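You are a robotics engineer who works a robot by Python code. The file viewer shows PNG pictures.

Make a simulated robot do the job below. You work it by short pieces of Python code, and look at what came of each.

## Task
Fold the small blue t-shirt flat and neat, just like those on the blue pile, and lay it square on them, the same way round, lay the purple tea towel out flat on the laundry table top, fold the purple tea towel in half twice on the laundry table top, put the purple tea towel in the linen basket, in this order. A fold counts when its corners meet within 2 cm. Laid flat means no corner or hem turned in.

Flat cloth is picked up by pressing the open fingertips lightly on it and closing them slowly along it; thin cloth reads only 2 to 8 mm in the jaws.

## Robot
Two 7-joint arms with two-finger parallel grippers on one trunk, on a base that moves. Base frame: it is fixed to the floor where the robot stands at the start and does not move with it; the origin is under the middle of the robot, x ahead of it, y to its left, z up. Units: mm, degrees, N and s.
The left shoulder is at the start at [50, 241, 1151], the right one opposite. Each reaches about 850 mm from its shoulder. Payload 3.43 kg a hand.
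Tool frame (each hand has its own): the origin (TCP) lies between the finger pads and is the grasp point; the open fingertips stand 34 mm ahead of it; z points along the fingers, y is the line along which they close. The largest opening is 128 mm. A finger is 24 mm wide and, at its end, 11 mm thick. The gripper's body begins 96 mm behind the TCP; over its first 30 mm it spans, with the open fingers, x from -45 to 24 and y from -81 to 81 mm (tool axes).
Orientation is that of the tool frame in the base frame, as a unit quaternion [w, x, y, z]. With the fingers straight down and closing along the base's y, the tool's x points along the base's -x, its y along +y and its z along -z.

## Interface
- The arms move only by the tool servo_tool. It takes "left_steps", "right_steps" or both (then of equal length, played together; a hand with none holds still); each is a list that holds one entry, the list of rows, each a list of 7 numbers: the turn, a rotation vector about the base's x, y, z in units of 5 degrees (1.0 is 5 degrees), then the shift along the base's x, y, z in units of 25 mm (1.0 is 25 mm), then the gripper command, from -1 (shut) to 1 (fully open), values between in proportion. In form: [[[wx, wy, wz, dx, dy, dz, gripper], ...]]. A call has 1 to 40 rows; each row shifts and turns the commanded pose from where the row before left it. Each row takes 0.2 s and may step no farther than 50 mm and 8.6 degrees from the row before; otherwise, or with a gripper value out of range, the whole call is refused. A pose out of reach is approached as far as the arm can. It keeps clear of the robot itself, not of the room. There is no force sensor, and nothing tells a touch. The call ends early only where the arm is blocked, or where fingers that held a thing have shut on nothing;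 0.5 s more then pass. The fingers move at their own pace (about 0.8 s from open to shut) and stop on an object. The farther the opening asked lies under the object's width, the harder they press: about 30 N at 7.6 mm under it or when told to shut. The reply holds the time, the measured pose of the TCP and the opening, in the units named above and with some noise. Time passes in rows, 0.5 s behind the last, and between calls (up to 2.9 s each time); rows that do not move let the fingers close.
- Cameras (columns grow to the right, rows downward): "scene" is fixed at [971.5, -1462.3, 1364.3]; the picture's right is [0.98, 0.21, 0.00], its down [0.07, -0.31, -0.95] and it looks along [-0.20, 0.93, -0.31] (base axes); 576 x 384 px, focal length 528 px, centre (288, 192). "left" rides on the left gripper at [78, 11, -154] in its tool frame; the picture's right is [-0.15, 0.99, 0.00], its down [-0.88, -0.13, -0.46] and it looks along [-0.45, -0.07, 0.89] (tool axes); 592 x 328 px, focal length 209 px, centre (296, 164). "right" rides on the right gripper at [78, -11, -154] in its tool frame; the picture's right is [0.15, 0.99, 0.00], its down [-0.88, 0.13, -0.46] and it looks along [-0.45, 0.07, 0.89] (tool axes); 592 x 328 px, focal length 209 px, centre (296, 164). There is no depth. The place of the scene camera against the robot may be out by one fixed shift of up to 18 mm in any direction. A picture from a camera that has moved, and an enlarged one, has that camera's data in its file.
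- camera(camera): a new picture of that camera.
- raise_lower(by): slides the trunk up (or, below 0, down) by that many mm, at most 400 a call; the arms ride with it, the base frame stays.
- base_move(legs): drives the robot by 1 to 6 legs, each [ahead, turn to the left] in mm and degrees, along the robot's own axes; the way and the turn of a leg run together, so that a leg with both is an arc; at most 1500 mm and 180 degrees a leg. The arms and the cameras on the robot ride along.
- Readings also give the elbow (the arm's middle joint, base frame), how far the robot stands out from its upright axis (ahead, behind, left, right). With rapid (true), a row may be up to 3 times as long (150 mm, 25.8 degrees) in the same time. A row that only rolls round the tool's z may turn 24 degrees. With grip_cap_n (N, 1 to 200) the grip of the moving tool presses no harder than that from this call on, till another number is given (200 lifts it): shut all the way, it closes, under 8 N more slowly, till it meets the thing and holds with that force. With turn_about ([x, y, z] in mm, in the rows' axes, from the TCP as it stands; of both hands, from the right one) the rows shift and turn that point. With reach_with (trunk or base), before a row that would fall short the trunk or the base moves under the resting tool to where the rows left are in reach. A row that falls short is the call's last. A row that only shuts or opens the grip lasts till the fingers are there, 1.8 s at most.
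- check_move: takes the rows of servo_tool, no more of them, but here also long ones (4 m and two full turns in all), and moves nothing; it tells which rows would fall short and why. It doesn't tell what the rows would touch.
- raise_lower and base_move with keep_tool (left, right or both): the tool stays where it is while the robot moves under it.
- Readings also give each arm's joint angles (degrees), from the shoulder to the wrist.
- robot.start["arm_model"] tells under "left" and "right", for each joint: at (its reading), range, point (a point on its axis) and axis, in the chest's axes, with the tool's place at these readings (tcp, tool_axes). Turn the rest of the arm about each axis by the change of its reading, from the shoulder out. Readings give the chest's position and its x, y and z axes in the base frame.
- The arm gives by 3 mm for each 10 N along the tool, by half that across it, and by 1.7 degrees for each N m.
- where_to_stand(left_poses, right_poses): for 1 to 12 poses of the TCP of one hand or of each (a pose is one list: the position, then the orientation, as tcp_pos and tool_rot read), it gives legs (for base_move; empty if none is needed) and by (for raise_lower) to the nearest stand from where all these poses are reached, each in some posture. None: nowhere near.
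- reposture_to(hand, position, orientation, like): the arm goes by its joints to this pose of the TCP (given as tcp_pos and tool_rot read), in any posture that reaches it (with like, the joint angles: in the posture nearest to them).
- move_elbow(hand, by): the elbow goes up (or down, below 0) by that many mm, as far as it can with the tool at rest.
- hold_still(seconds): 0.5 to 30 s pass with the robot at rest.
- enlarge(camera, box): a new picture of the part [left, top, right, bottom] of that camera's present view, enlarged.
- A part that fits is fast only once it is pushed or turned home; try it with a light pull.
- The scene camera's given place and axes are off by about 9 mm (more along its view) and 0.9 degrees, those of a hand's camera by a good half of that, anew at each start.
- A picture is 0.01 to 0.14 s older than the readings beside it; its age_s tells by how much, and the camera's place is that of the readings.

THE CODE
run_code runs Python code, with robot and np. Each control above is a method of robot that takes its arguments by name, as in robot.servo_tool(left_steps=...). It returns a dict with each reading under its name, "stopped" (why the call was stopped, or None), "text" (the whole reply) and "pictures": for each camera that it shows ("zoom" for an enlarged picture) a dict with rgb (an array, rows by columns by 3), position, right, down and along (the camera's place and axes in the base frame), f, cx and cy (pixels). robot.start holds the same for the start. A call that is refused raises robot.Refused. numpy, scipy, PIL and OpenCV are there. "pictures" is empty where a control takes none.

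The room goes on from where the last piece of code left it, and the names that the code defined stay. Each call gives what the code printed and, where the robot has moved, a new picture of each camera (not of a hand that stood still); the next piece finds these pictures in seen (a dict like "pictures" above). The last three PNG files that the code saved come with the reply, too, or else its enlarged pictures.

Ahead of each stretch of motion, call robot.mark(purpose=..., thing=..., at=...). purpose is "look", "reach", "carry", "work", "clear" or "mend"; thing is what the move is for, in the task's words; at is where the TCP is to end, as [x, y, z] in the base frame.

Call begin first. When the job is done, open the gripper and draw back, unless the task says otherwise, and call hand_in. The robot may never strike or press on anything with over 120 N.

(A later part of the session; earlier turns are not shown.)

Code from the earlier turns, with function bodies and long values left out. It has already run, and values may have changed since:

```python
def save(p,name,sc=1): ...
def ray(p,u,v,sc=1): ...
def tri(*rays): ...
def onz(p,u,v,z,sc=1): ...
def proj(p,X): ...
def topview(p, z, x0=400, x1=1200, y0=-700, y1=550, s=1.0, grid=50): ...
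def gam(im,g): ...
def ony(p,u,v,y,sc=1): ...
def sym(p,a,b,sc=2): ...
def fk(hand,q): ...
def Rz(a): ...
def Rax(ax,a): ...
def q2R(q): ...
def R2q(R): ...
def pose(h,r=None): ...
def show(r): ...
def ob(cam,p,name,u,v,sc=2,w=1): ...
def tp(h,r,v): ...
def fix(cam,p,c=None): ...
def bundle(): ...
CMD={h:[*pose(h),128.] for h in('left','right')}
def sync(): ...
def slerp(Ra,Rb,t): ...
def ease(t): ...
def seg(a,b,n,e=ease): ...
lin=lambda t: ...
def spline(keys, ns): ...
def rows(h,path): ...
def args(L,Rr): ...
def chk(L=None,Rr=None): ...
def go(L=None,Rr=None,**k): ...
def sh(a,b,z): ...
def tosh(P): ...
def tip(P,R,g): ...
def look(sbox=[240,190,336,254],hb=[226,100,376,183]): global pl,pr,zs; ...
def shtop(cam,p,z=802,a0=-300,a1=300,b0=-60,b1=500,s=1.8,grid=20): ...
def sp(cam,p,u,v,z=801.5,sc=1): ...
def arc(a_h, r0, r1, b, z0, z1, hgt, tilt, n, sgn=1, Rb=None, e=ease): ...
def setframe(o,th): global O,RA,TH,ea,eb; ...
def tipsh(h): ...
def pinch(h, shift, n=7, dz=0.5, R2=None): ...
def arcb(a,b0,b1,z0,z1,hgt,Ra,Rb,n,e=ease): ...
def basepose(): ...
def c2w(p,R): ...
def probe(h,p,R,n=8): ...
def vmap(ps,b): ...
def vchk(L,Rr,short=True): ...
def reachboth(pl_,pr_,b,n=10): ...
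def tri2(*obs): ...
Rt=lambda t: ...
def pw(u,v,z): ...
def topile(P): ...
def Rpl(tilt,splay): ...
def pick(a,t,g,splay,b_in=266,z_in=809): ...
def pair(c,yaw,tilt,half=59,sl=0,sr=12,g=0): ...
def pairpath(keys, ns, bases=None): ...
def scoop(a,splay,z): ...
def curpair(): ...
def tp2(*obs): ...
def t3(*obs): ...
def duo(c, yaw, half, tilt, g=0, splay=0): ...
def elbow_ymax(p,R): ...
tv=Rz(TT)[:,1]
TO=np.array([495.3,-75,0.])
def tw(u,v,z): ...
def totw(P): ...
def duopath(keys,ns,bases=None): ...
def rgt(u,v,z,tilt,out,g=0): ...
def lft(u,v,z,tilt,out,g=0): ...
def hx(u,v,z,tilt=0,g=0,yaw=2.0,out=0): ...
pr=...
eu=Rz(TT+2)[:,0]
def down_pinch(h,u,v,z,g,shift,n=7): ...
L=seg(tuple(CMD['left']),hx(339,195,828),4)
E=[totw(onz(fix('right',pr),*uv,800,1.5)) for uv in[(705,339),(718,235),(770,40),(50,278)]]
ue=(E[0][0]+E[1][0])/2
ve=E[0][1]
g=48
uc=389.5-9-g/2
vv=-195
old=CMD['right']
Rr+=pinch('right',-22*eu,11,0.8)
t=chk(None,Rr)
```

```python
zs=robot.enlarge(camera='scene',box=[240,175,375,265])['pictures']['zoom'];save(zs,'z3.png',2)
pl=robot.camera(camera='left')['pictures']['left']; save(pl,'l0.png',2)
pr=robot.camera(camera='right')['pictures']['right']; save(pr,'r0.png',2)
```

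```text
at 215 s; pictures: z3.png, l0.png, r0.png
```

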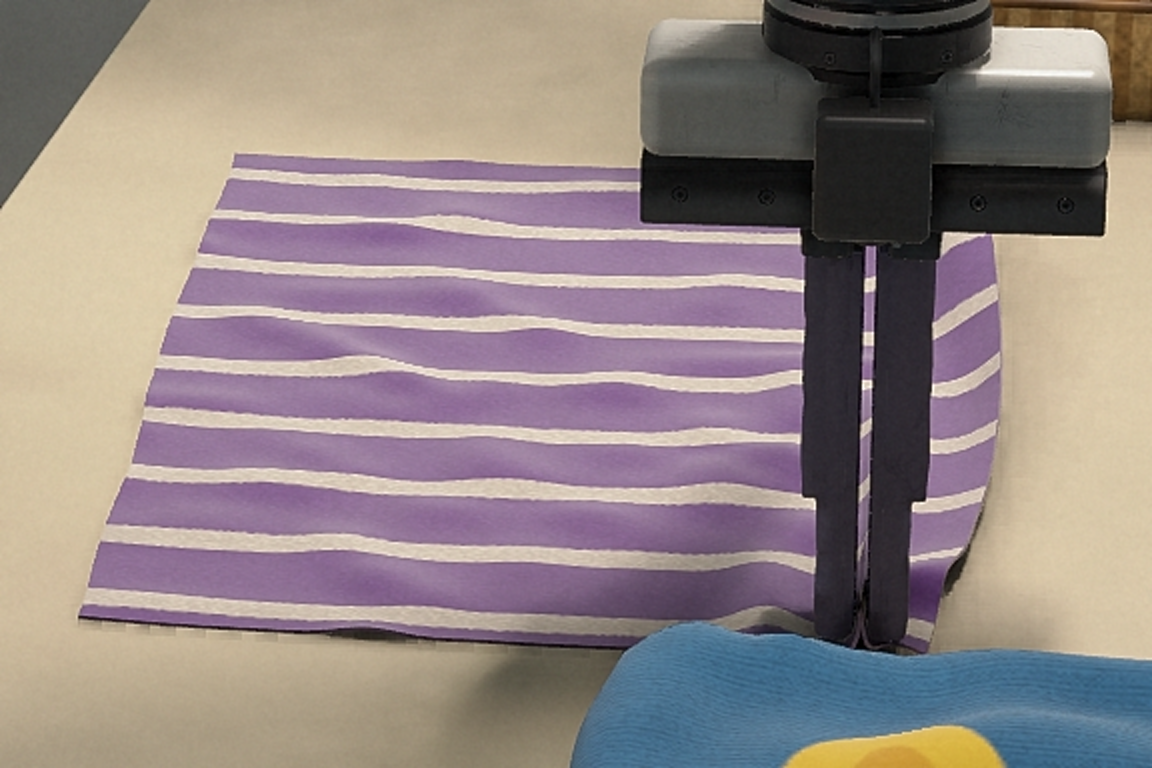

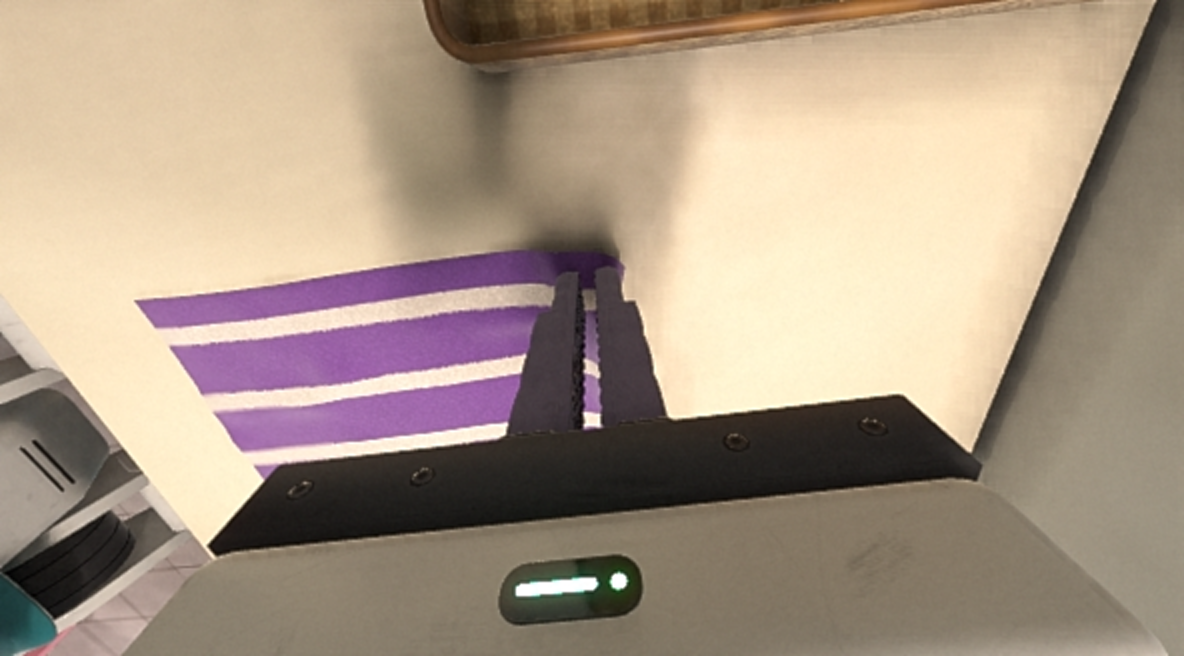

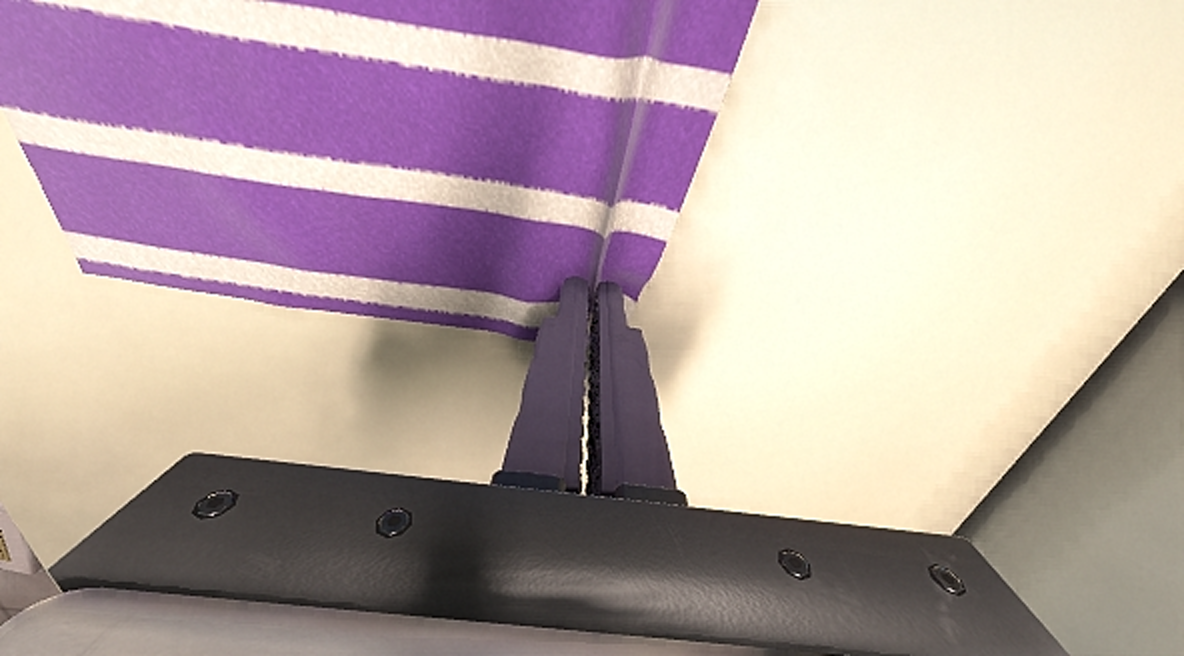

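```python
fs=fix('scene',zs);fl=fix('left',pl);fr=fix('right',pr)
print('scene',[totw(onz(fs,*uv,799.8,2)) for uv in[(78,617),(234,154),(150,400)]])
print('left',[totw(onz(fl,*uv,799.8,2)) for uv in[(135,300),(400,266)]])
print('right',[totw(onz(fr,*uv,799.8,2)) for uv in[(81,272),(400,319),(530,340),(638,300)]])
print('tips',[totw(pose(h)[0]+34*pose(h)[1][:,2]) for h in('left','right')])
print('far edge mid',[totw(onz(fs,*uv,801,2)) for uv in[(1000,360),(998,420),(985,490)]])
```

```text
scene [array([ 107.5, -221.4,  799.8]), array([ 75. , 205.5, 799.8]), array([ 94. , -49.4, 799.8])]
left [array([ 76.2, 204.8, 799.8]), array([233.7, 209. , 799.8])]
right [array([ 102.2, -224.7,  799.8]), array([ 245.8, -222.3,  799.8]), array([ 308.9, -222.3,  799.8]), array([ 356.6, -191.5,  799.8])]
tips [array([338.3, 194.3, 827.4]), array([ 336. , -194.9,  801.5])]
far edge mid [array([371. ,  24.9, 801. ]), array([371.6, -29.5, 801. ]), array([368.9, -89.1, 801. ])]
at 215 s; pictures: none, as the robot has not moved
```

```python
def swing(u0,v0,u1,v1,z0,z1,hgt,tilt,out,th0,th1,n,yaw1=2.0):
    P=[]
    for i in range(1,n+1):
        th=np.radians(th0+(th1-th0)*ease(i/n));t=th/np.pi;s=(th-np.radians(th0))/np.radians(th1-th0)
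        P.append(hx((u0+u1)/2+(u0-u1)/2*np.cos(th),v0+(v1-v0)*t,z0+(z1-z0)*t+hgt*np.sin(th),tilt*min(1,s*1.05),0,2+(yaw1-2)*s,out*s))
    return P
L=swing(344,194.5,103,189,801,808,95,35,7,16.5,160,18,3.5)
Rr=swing(335,-195,160,-196.5,801,808,72,35,0,0,160,18,3.5)
t=chk(L,Rr)
print([elbow_ymax(p,R) for p,R,g in L[::2]],elbow_ymax(*L[-1][:2]))
print([totw(p+34*R[:,2]) for p,R,g in L[::3]])
if 'every row' in t and max(elbow_ymax(p,R) for p,R,g in L)<412:
    robot.mark(purpose='work',thing='purple tea towel',at=[float(v) for v in hx(103,189,808,35)[0].round()])
    r=go(L,Rr)
    zs=robot.enlarge(camera='scene',box=[225,170,345,260])['pictures']['zoom'];save(zs,'z3.png',2)
    pl=robot.camera(camera='left')['pictures']['left']; save(pl,'l0.png',2)
    pr=robot.camera(camera='right')['pictures']['right']; save(pr,'r0.png',2)
```

```text
left_steps 18 max step 22.3 max turn 2.6
right_steps 18 max step 18.3 max turn 2.5
every row is in reach
[253, 282, 314, 343, 366, 380, 385, 383, 379] 377
[array([335.9, 193.9, 836.1]), array([313.8, 193.2, 865.6]), array([267.6, 192.4, 892.1]), array([206.3, 191.5, 898.8]), array([151.8, 190.6, 882.3]), array([119.6, 189.9, 854.9])]
stopped: None clock 219.4 base [205.3, -87.1, 5.2] chest [207.7, -86.4, 1151.3]
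left [574.9 114.1 866.4] z [ 0.55  0.19 -0.81] y [0.81 0.1  0.57] gap 1.6 q [106, 29, -130, 140, 45, -82, 35] elb [493.0, 319.0, 1218.0]
right [ 654.7 -263.1  860.2] z [ 0.57  0.07 -0.82] y [0.81 0.1  0.58] gap 2.9 q [92, 59, -116, 136, -145, 69, 0] elb [476.0, -562.0, 1148.0]
 err left [ 0.5 -0.7 -1. ] [-0.1  0.  -0.1]
 err right [ 1.1 -0.4  0.5] [-0.  -0.1 -0.1]
at 219 s; pictures: scene, right, left, z3.png, l0.png, r0.png
```

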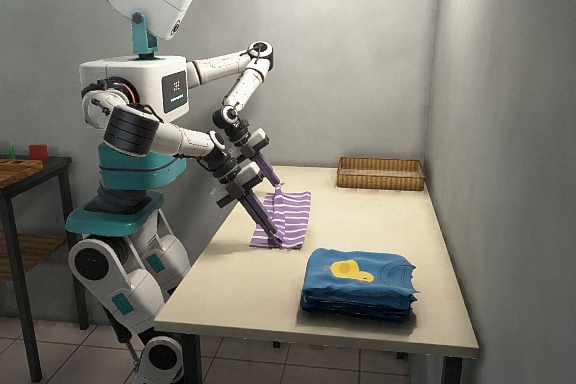

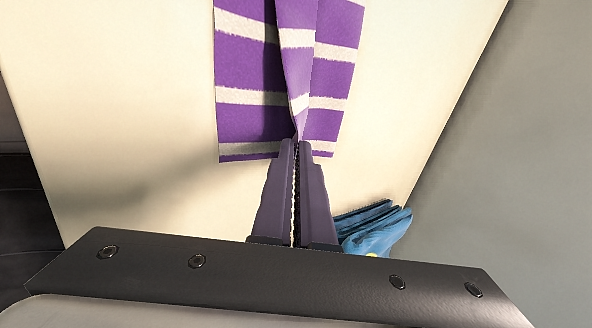

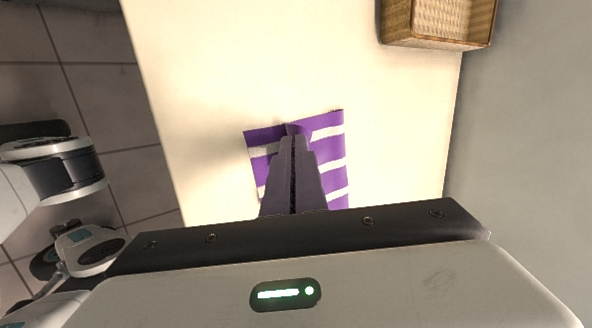

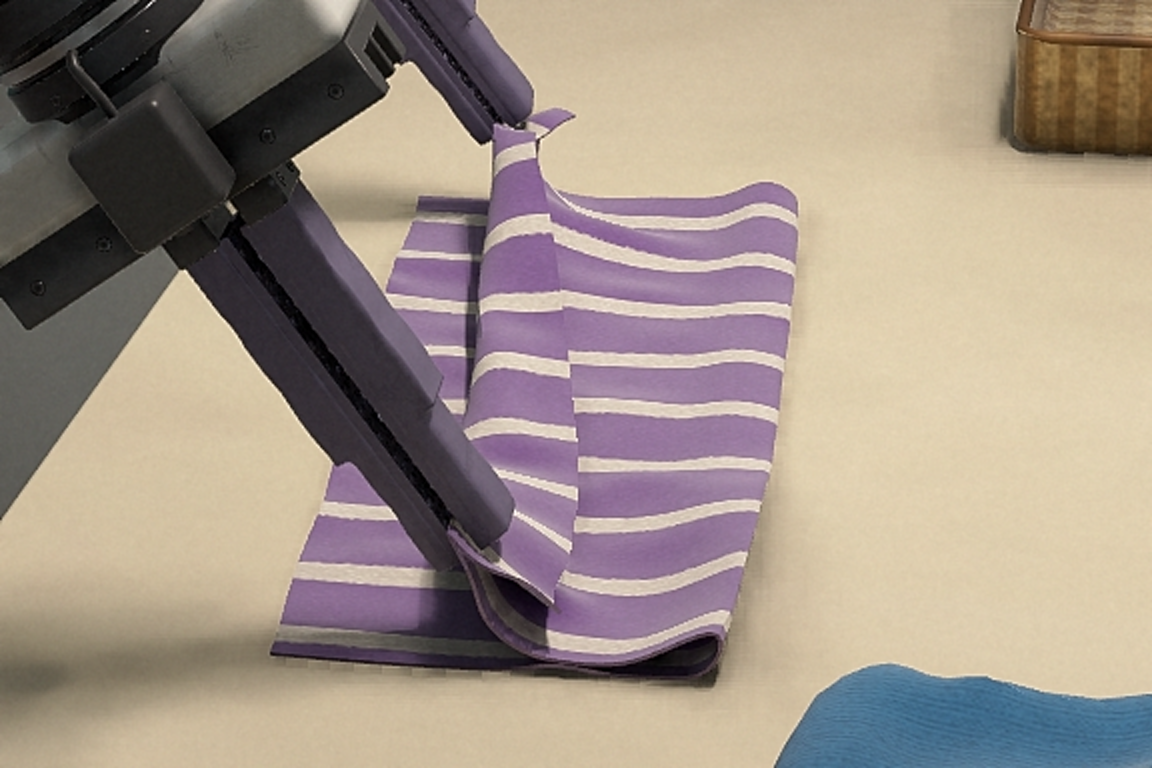

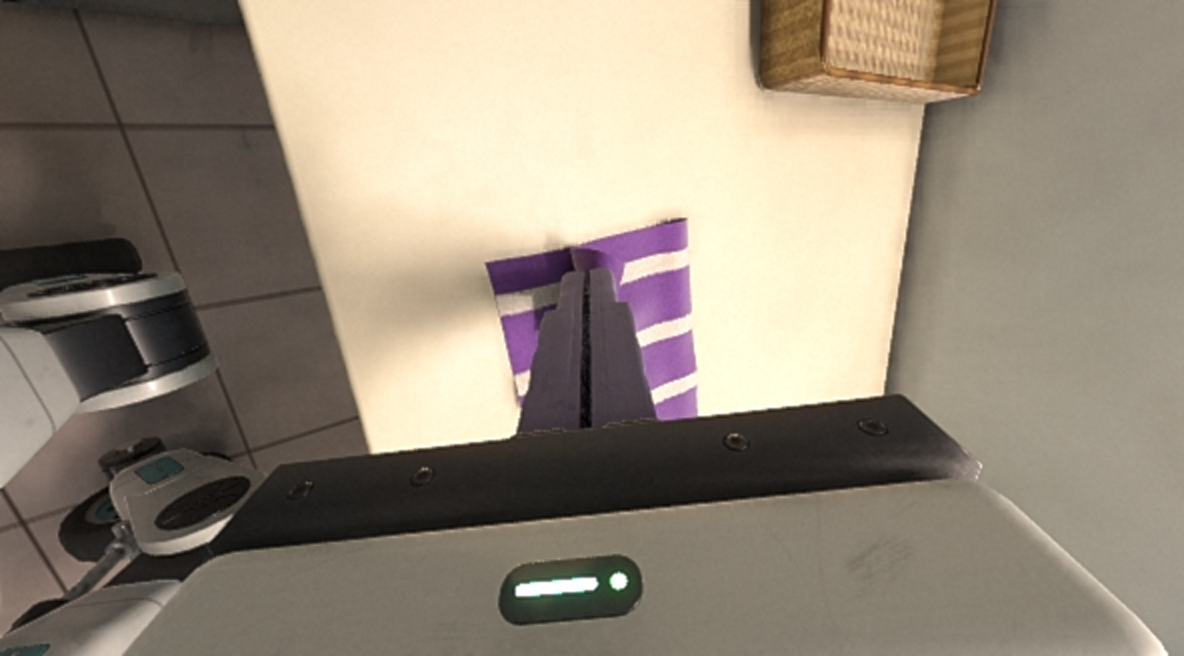

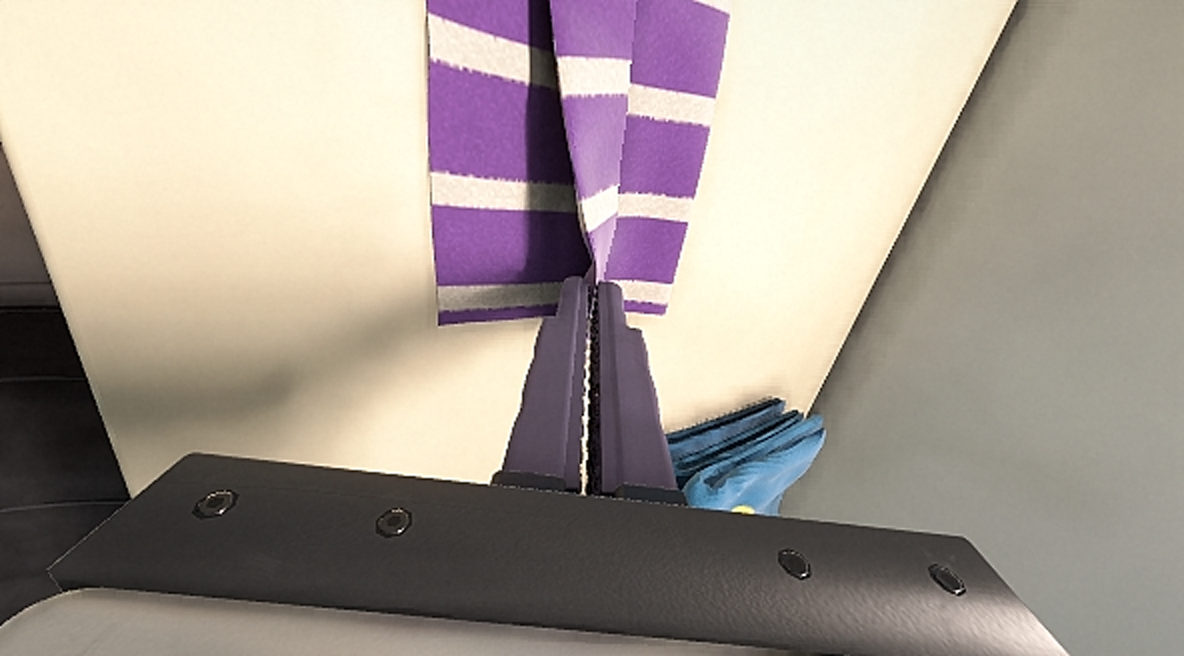

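```python
fs=fix('scene',zs);fl=fix('left',pl);fr=fix('right',pr)
def onv(p,u,v,vv,sc=2):
    o,d=ray(p,u,v,sc);t=(vv-(o-TO)@tv)/(d@tv);return totw(o+t*d)
print('NR',totw(onz(fs,271,655,799.8,2)),totw(onz(fr,439,325,799.8,2)),'NL',totw(onz(fs,418,197,799.8,2)),totw(onz(fl,485,262,799.8,2)))
prof=[(271,655),(500,672),(700,677),(718,665),(724,648),(716,632),(690,638),(650,656),(610,667),(560,664),(520,650),(490,622),(472,590),(462,555),(450,530),(475,548),(510,575),(553,603)]
PP=np.array([onv(fs,*uv,-222) for uv in prof]);print(PP[:,[0,2]].tolist());print(np.r_[0,np.cumsum(np.linalg.norm(np.diff(PP,axis=0),axis=1))].round())
print('fold right',totw(onz(fr,666,314,806,2)),[totw(onz(fr,*uv,806,2)) for uv in[(697,190),(729,14)]])
print('fold left',[totw(onz(fl,*uv,806,2)) for uv in[(687,218),(691,310),(697,400)]])
print('fold scene',[totw(onz(fs,*uv,806,2)) for uv in[(797,205),(789,320),(778,420),(758,515),(726,635)]])
print('near edge',[totw(onz(fr,*uv,800,2)) for uv in[(433,190),(428,20)]],[totw(onz(fl,*uv,800,2)) for uv in[(503,320),(517,390)]])
print('left ear',t3(('scene',zs,576,116),('left',pl,622,262)))
print('tips',[totw(pose(h)[0]+34*pose(h)[1][:,2]) for h in('left','right')])
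z1=robot.enlarge(camera='scene',box=[260,170,320,210])['pictures']['zoom'];save(z1,'z3.png',2)
z2=robot.enlarge(camera='left',box=[226,95,376,178])['pictures']['zoom'];save(z2,'z1.png',2)
```

```text
NR [ 107.1 -218.1  799.8] [ 105.5 -220.   799.8] NL [ 72.  204.9 799.8] [ 72.3 206.  799.8]
[[108.0, 801.6], [176.2, 800.7], [235.0, 803.0], [240.2, 807.2], [241.9, 812.7], [239.5, 817.5], [232.0, 815.2], [220.3, 808.7], [208.6, 804.5], [193.9, 804.4], [182.1, 808.1], [173.4, 816.4], [168.1, 826.2], [165.3, 837.0], [161.9, 844.7], [169.1, 839.5], [179.3, 831.6], [191.9, 823.6]]
[  0.  68. 127. 134. 139. 145. 153. 166. 179. 193. 206. 218. 229. 240.
 248. 257. 270. 285.]
fold right [ 250.3 -224.3  806. ] [array([ 245.2, -145.2,  806. ]), array([231.8, -65.4, 806. ])]
fold left [array([214.1, 213.5, 806. ]), array([217.1, 148.1, 806. ]), array([222.9,  72.7, 806. ])]
fold scene [array([218.8, 198.1, 806. ]), array([229.2,  72.4, 806. ]), array([236. , -23.7, 806. ]), array([ 238.6, -105.7,  806. ]), array([ 239.6, -198.1,  806. ])]
near edge [array([ 100.8, -159.6,  800. ]), array([  97.2, -104.7,  800. ])] [array([ 77. , 173.2, 800. ]), array([ 78.9, 130. , 800. ])]
left ear (array([616. , 132.7, 836.6]), [0.5, 0.5])
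tips [array([110.7, 188.8, 838.7]), array([ 166.5, -196.8,  832.4])]
at 219 s; pictures: z3.png, z1.png
```

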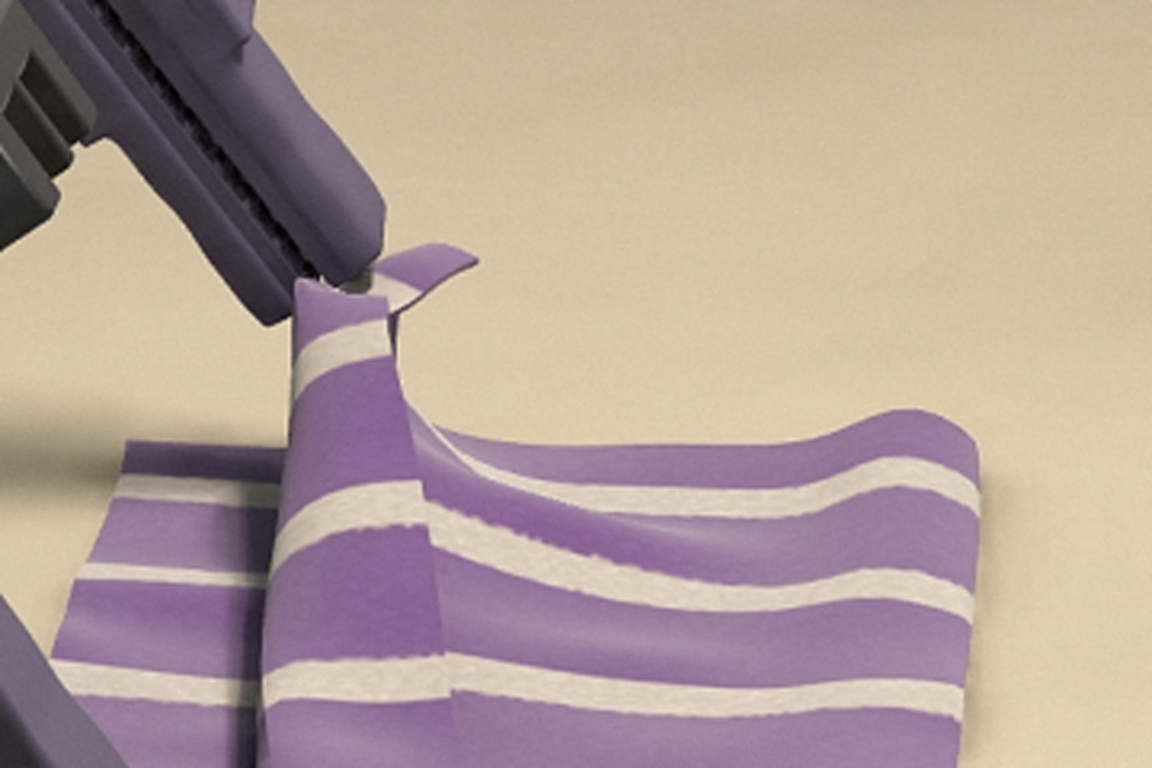

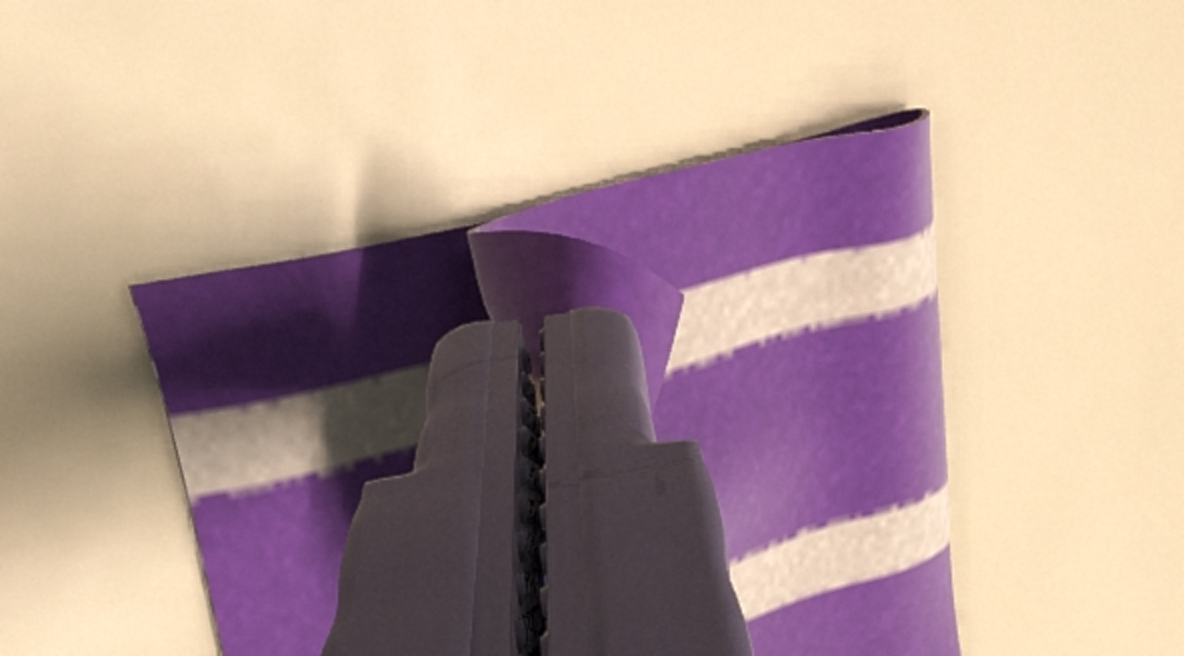

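```python
L=spline([tuple(CMD['left']),hx(99,188.5,811,35,0,3.5,7),hx(99,188.5,811,35,0,3.5,7),hx(88,188.5,822,30,42,3.5,7),hx(80,186,880,16,42,3.5,7)],[5,1,5,6])
Rr=spline([tuple(CMD['right']),hx(156,-195,811,35,0,3.5),hx(156,-195,811,35,0,3.5),hx(136,-195,826,35,52,3.5),hx(100,-195,884,25,52,3.5)],[5,1,5,6])
t=chk(L,Rr)
print([elbow_ymax(p,R) for p,R,g in L[::2]],elbow_ymax(*L[-1][:2]))
if 'every row' in t and max(elbow_ymax(p,R) for p,R,g in L)<412:
    r=go(L,Rr)
    zs=robot.enlarge(camera='scene',box=[225,170,345,260])['pictures']['zoom'];save(zs,'z3.png',2)
    pl=robot.camera(camera='left')['pictures']['left']; save(pl,'l0.png',2)
    pr=robot.camera(camera='right')['pictures']['right']; save(pr,'r0.png',2)
```

```text
left_steps 17 max step 14.0 max turn 2.3
right_steps 17 max step 14.8 max turn 1.7
right hand would fall short: row 16 (row 16: joint 4 at its end (1 is at the shoulder); short by 8.0 mm and 1.0 degrees; the last pose is in reach with the trunk moved by 50.0 mm; with reach_with the robot looks for a place from which the rows are in reach)
[377, 376, 375, 376, 376, 377, 378, 379, 379] 379
at 219 s; pictures: scene
```

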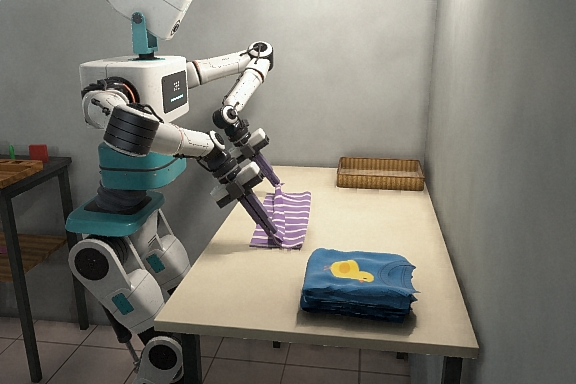

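```python
Rr=spline([tuple(CMD['right']),hx(156,-195,811,35,0,3.5),hx(156,-195,811,35,0,3.5),hx(136,-195,824,32,52,3.5),hx(104,-195,880,14,52,3.5)],[5,1,5,6])
t=chk(L,Rr)
if 'every row' in t and max(elbow_ymax(p,R) for p,R,g in L)<412:
    r=go(L,Rr)
    zs=robot.enlarge(camera='scene',box=[225,170,345,260])['pictures']['zoom'];save(zs,'z3.png',2)
    pl=robot.camera(camera='left')['pictures']['left']; save(pl,'l0.png',2)
    pr=robot.camera(camera='right')['pictures']['right']; save(pr,'r0.png',2)
```

```text
left_steps 17 max step 14.0 max turn 2.3
right_steps 17 max step 14.1 max turn 3.0
every row is in reach
stopped: None clock 223.3 base [205.3, -87.1, 5.2] chest [207.6, -86.4, 1149.4]
left [554.  109.9 912.1] z [ 0.26  0.15 -0.95] y [0.95 0.12 0.28] gap 41.6 q [114, 37, -117, 135, 80, -77, 10] elb [459.0, 352.0, 1246.0]
right [ 604.5 -263.1  913.8] z [ 0.24  0.03 -0.97] y [0.96 0.12 0.24] gap 51.5 q [106, 58, -109, 134, -101, 76, -15] elb [477.0, -558.0, 1193.0]
 err left [-0.4 -0.6 -0.3] [-0.1 -0.1 -0. ]
 err right [1.  0.8 0.8] [-0.2  0.1  0.1]
at 223 s; pictures: scene, right, left, z3.png, l0.png, r0.png
```

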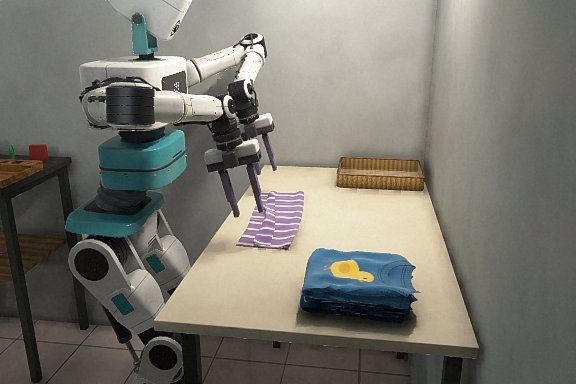

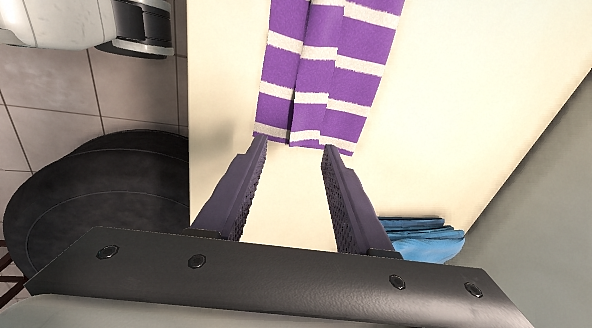

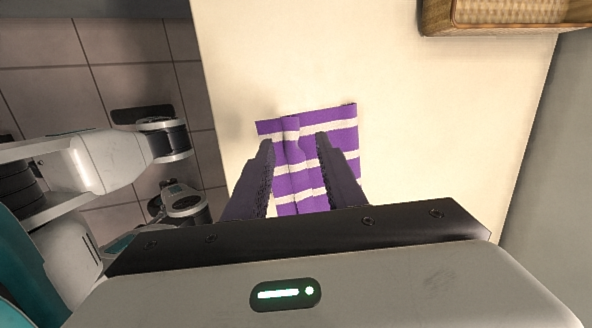

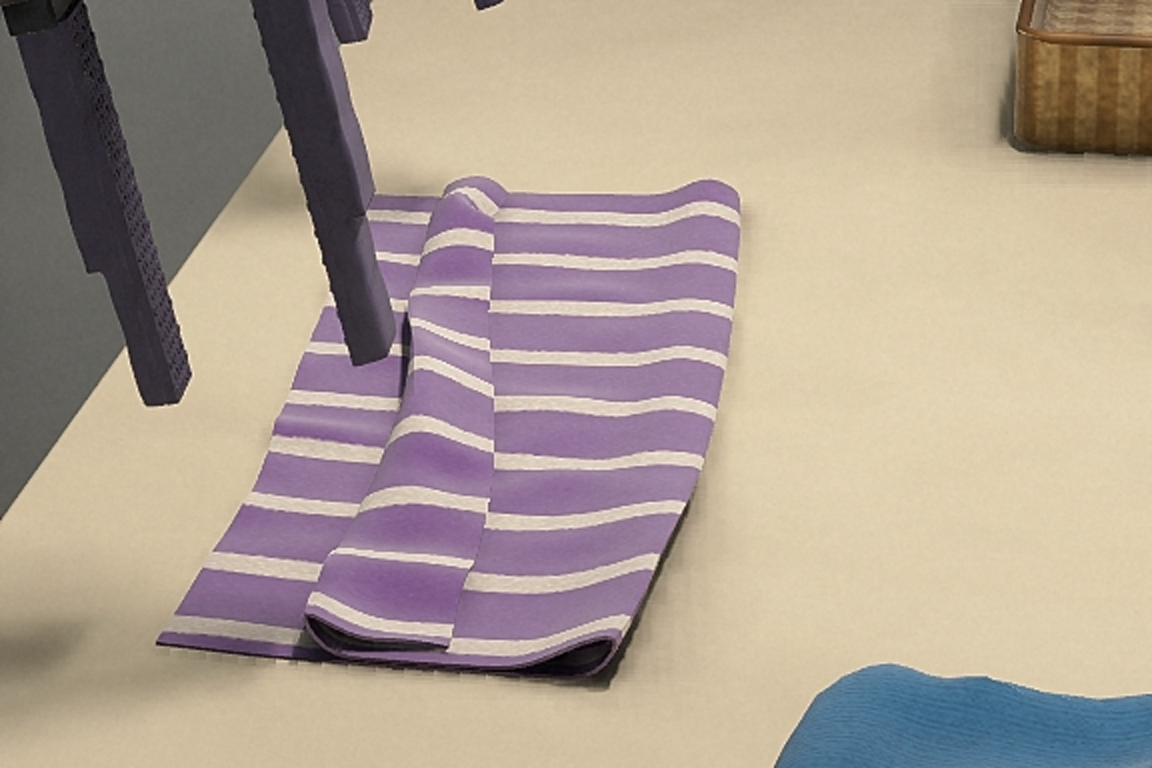

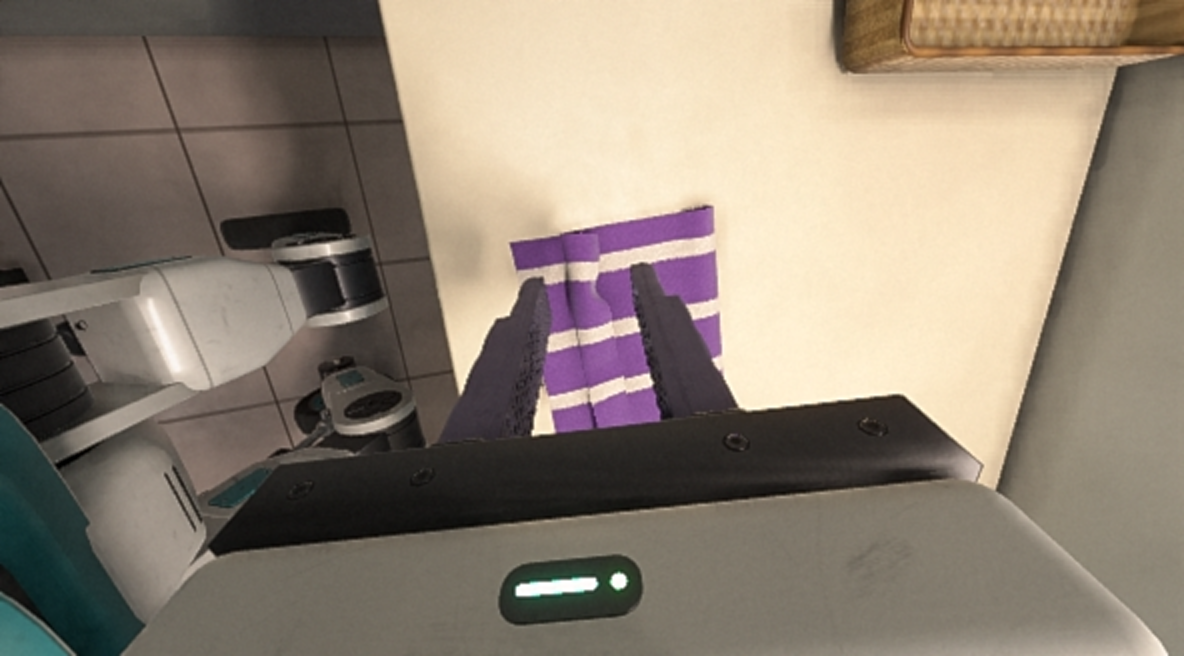

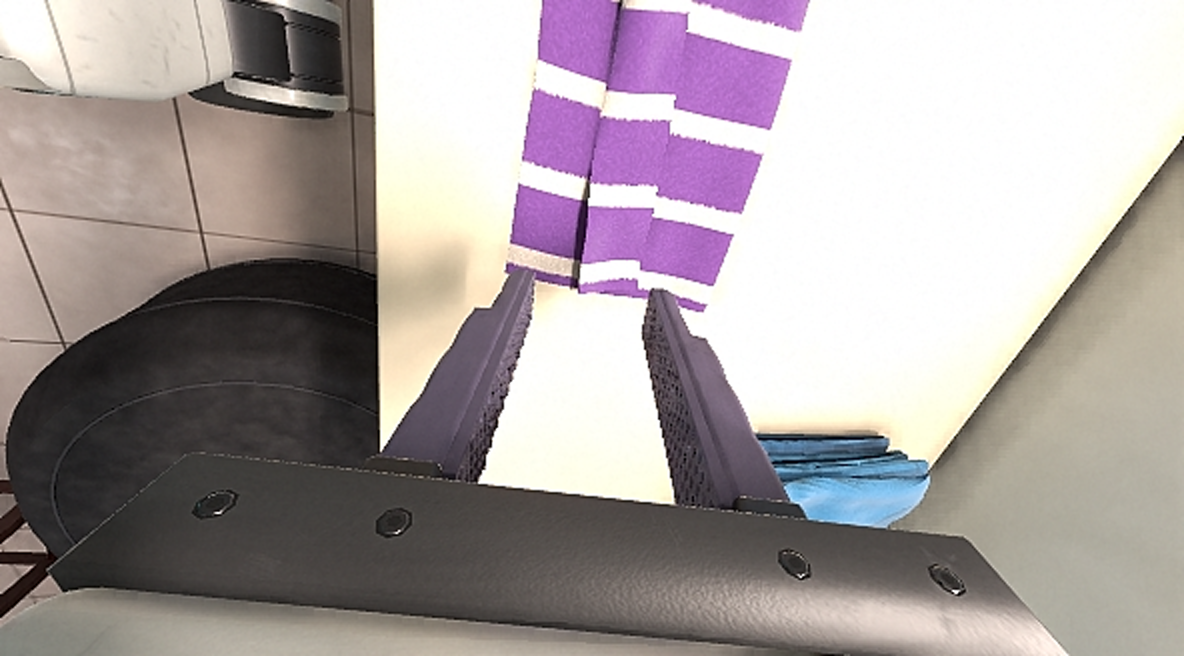

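```python
z1=robot.enlarge(camera='scene',box=[255,178,309,214])['pictures']['zoom'];save(z1,'z3.png',2)
z2=robot.enlarge(camera='left',box=[240,90,390,173])['pictures']['zoom'];save(z2,'z1.png',2)
z3=robot.enlarge(camera='scene',box=[236,218,302,262])['pictures']['zoom'];save(z3,'z2.png',2)
fs=fix('scene',zs);fl=fix('left',pl);fr=fix('right',pr)
print('near corners',totw(onz(fs,155,645,799.8,2)),totw(onz(fl,510,243,799.8,2)))
print('near edge',[totw(onz(fs,*uv,800,2)) for uv in[(210,557),(250,498),(272,440),(290,395),(322,310)]])
print('crease',[totw(onz(fs,*uv,809,2)) for uv in[(305,612),(335,552),(368,498),(395,432),(411,360),(410,295),(425,243),(443,197)]])
print('flap edge',[totw(onz(fs,*uv,804,2)) for uv in[(451,650),(472,567),(489,508),(495,445),(493,390),(491,300),(494,243),(503,197)]])
print('fold',[totw(onz(fs,*uv,806,2)) for uv in[(622,635),(660,558),(702,460),(725,365),(737,265),(740,205)]])
```

```text
near corners [  71.5 -216.   799.8] [ 48.7 203.7 799.8]
near edge [array([  72.7, -149.5,  800. ]), array([  74.5, -100.9,  800. ]), array([ 70.8, -50.8, 800. ]), array([ 67.9,  -9.4, 800. ]), array([ 61.5,  74.8, 800. ])]
crease [array([ 115. , -206.4,  809. ]), array([ 114.7, -160.7,  809. ]), array([ 116.3, -116.8,  809. ]), array([114.1, -60.1, 809. ]), array([106.8,   6.1, 809. ]), array([ 94.4,  70.4, 809. ]), array([ 89.4, 126.3, 809. ]), array([ 86.5, 179.3, 809. ])]
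flap edge [array([ 160.6, -215.9,  804. ]), array([ 156.1, -154.6,  804. ]), array([ 153.3, -107.5,  804. ]), array([146.2, -54.3, 804. ]), array([137.1,  -5.1, 804. ]), array([121.3,  82.9, 804. ]), array([111.9, 144.2, 804. ]), array([106.4, 197.2, 804. ])]
fold [array([ 209.4, -202.5,  806. ]), array([ 212.7, -144. ,  806. ]), array([215.4, -62.4, 806. ]), array([212.4,  24.7, 806. ]), array([204.4, 127.3, 806. ]), array([197.5, 195. , 806. ])]
at 223 s; pictures: z3.png, z1.png, z2.png
```

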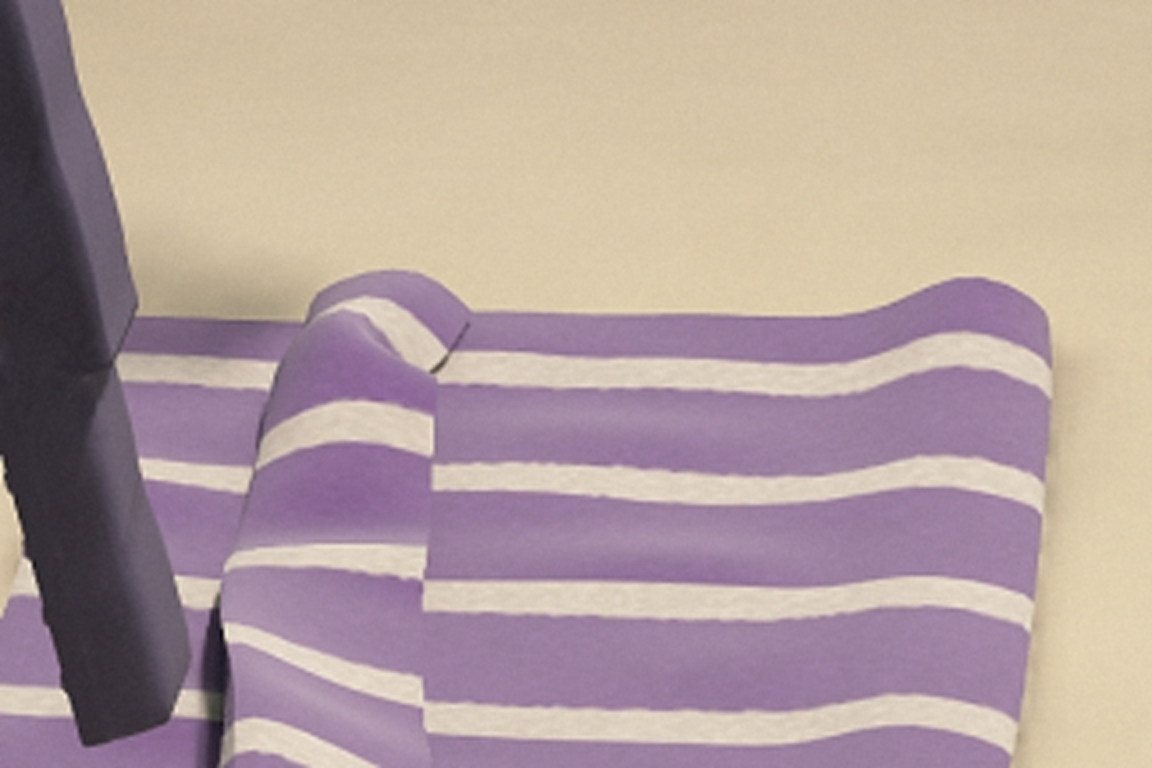

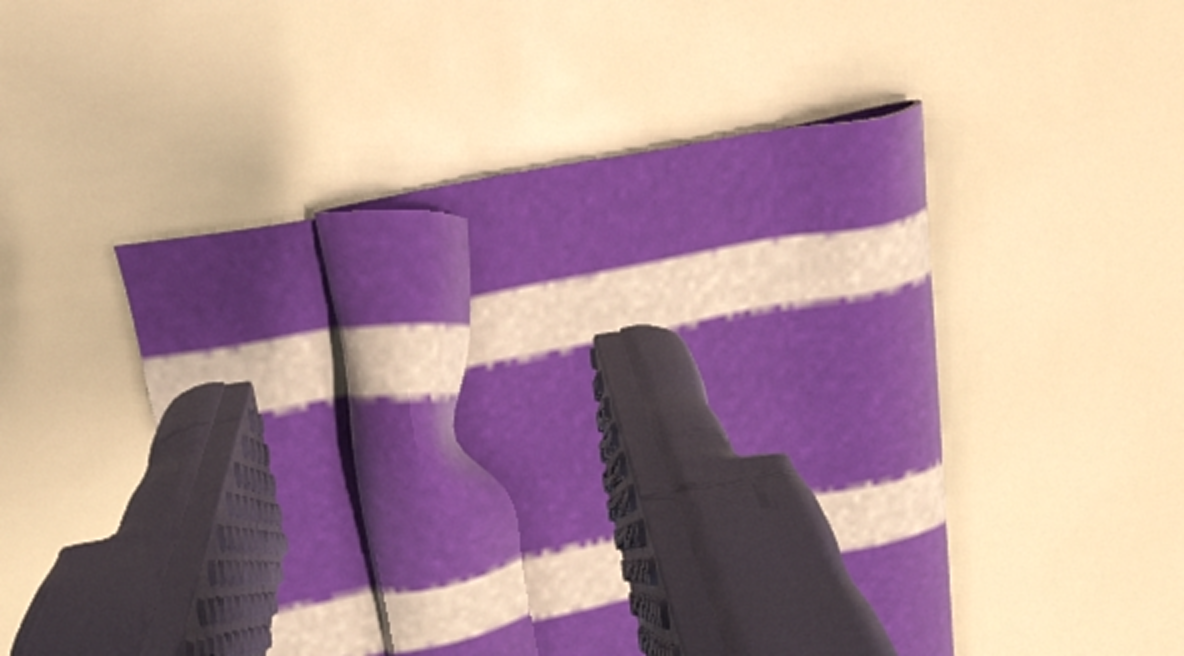

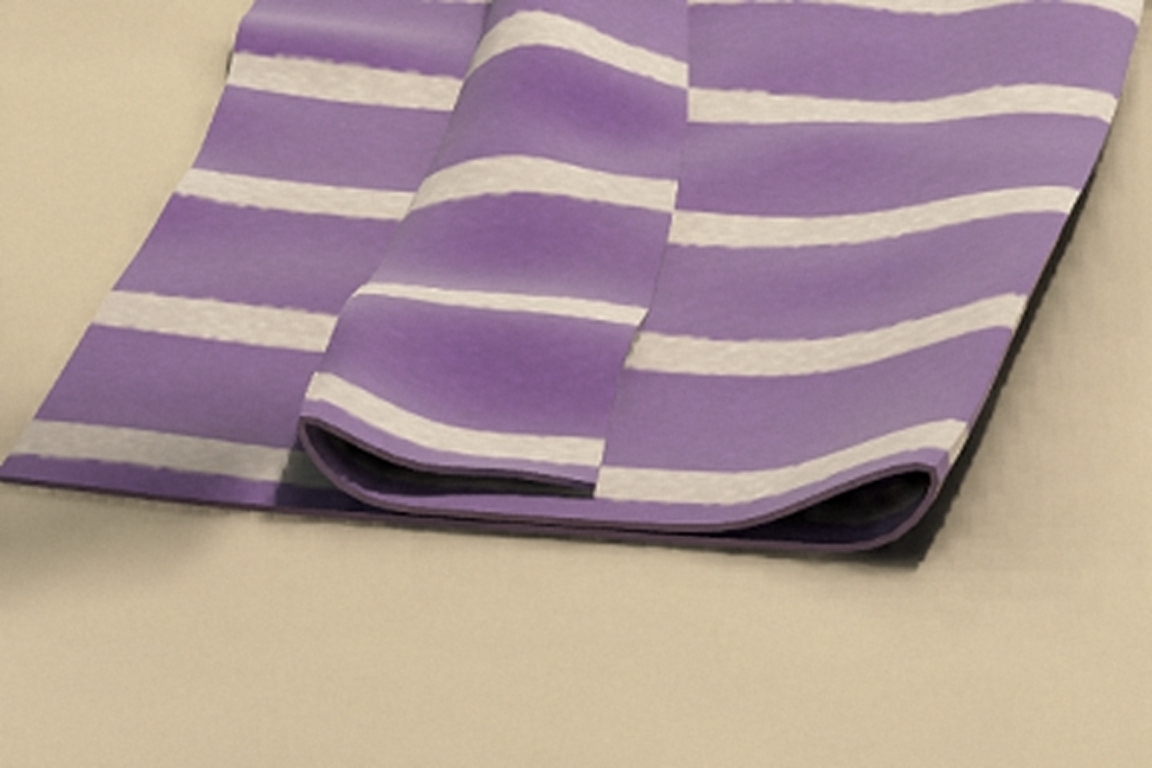

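```python
robot.mark(purpose='mend',thing='purple tea towel',at=[float(v) for v in hx(190,160,801,-4,38,5)[0].round()])
L=spline([tuple(CMD['left']),hx(160,165,868,2,38,5,2),hx(190,160,832,-4,38,5)],[5,5])
Rr=spline([tuple(CMD['right']),hx(172,-172,868,2,38,0),hx(199,-165,832,-4,38,-1)],[5,5])
t=chk(L,Rr)
print([elbow_ymax(p,R) for p,R,g in L[::2]],elbow_ymax(*L[-1][:2]))
if 'every row' in t and max(elbow_ymax(p,R) for p,R,g in L)<412:
    r=go(L,Rr)
    look([262,210,334,258])
```

```text
left_steps 10 max step 22.9 max turn 3.0
right_steps 10 max step 19.9 max turn 2.5
every row is in reach
[375, 364, 352, 342, 333] 330
stopped: None clock 225.7 base [205.3, -87.1, 5.2] chest [207.5, -86.5, 1149.9]
left [677.   96.9 864.3] z [-0.07 -0.01 -1.  ] y [ 0.99  0.15 -0.07] gap 38.5 q [99, 28, -112, 89, 102, -75, -30] elb [502.0, 314.0, 1186.0]
right [ 707.6 -226.3  866.1] z [-0.07 -0.01 -1.  ] y [ 1.    0.05 -0.07] gap 37.4 q [96, 36, -107, 90, -82, 79, -35] elb [555.0, -463.0, 1172.0]
 err left [ 0.1 -0.4 -1.6] [-0.   0.2  0.1]
 err right [0.7 0.4 0.2] [-0.1 -0.  -0. ]
at 226 s; pictures: scene, right, left, z1.png, z2.png, z3.png
```

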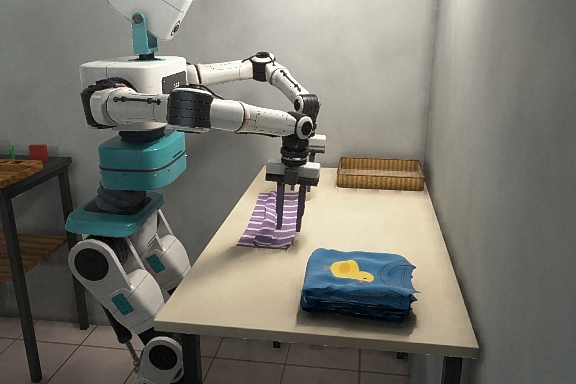

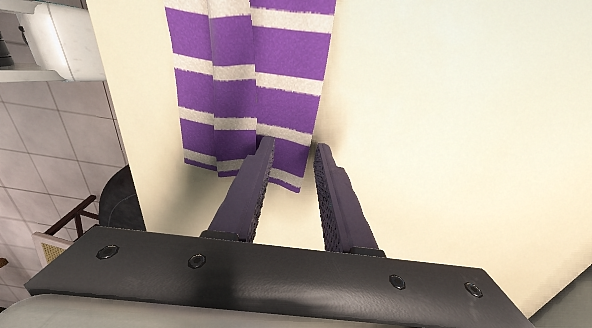

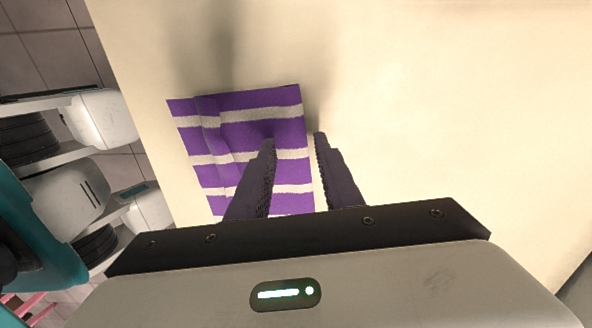

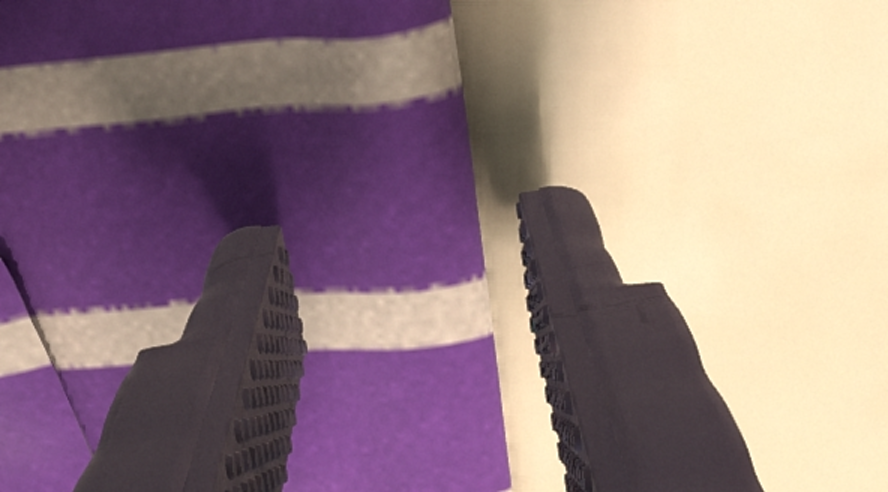

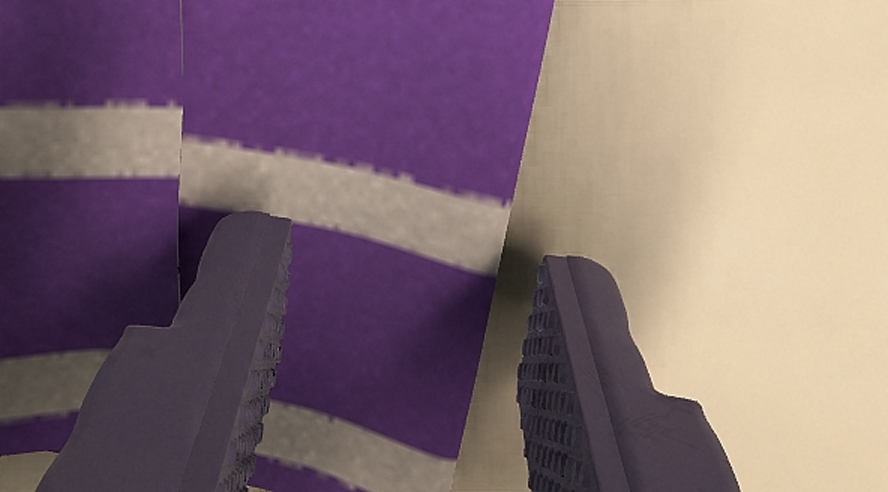

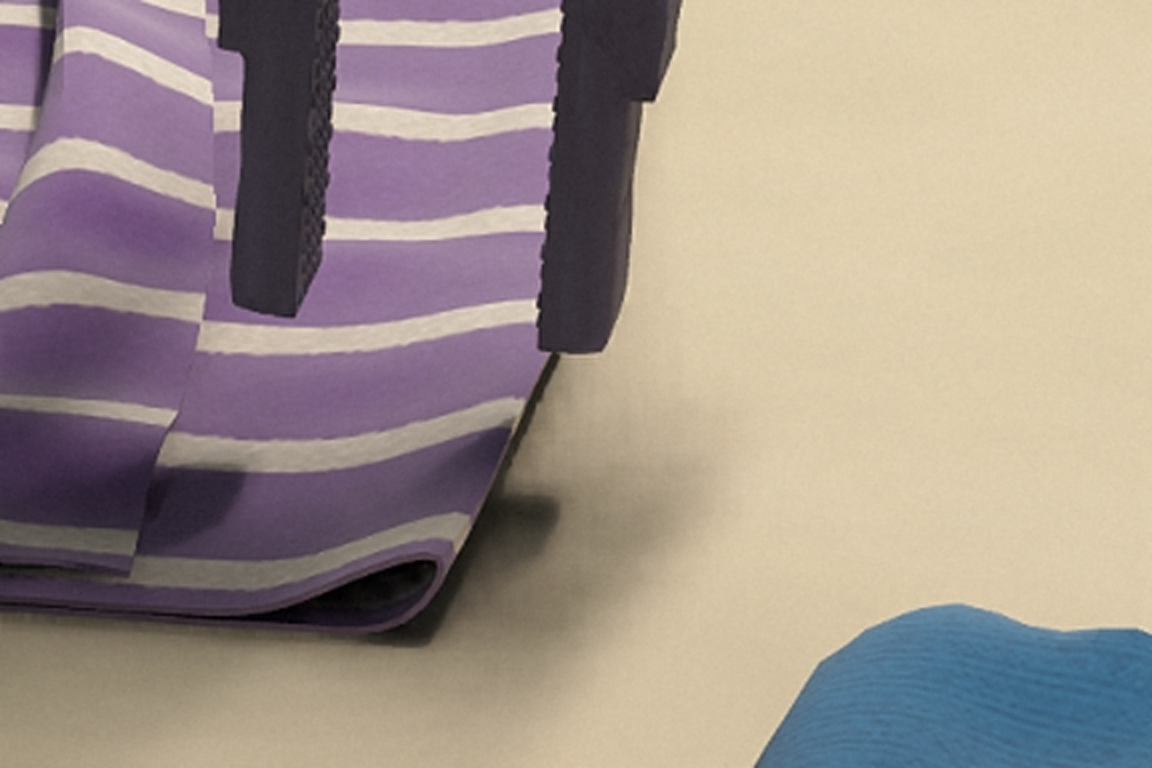

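```python
fl=fix('left',pl);fr=fix('right',pr)
print('right fold',[totw(onz(fr,*uv,812,1.5)) for uv in[(553,0),(511,205),(497,275),(455,488)]],'flap',[totw(onz(fr,*uv,804,1.5)) for uv in[(182,130),(179,290)]])
print('left fold',[totw(onz(fl,*uv,808,1.5)) for uv in[(451,0),(470,150),(485,275),(511,488)]])
print(t3(('scene',zs,521,398),('right',pr,511*2/1.5,205*2/1.5)))
```

```text
right fold [array([ 213.6, -120.2,  812. ]), array([ 212.6, -154.1,  812. ]), array([ 212.3, -167. ,  812. ]), array([ 211.3, -211.2,  812. ])] flap [array([ 154.3, -152.3,  804. ]), array([ 155. , -182.7,  804. ])]
left fold [array([197.6, 199.7, 808. ]), array([200.2, 173.3, 808. ]), array([202.4, 148.8, 808. ]), array([206.9, 101.2, 808. ])]
(array([ 717.8, -215.1,  811.8]), [0.4, 0.4])
at 226 s; pictures: none, as the robot has not moved
```

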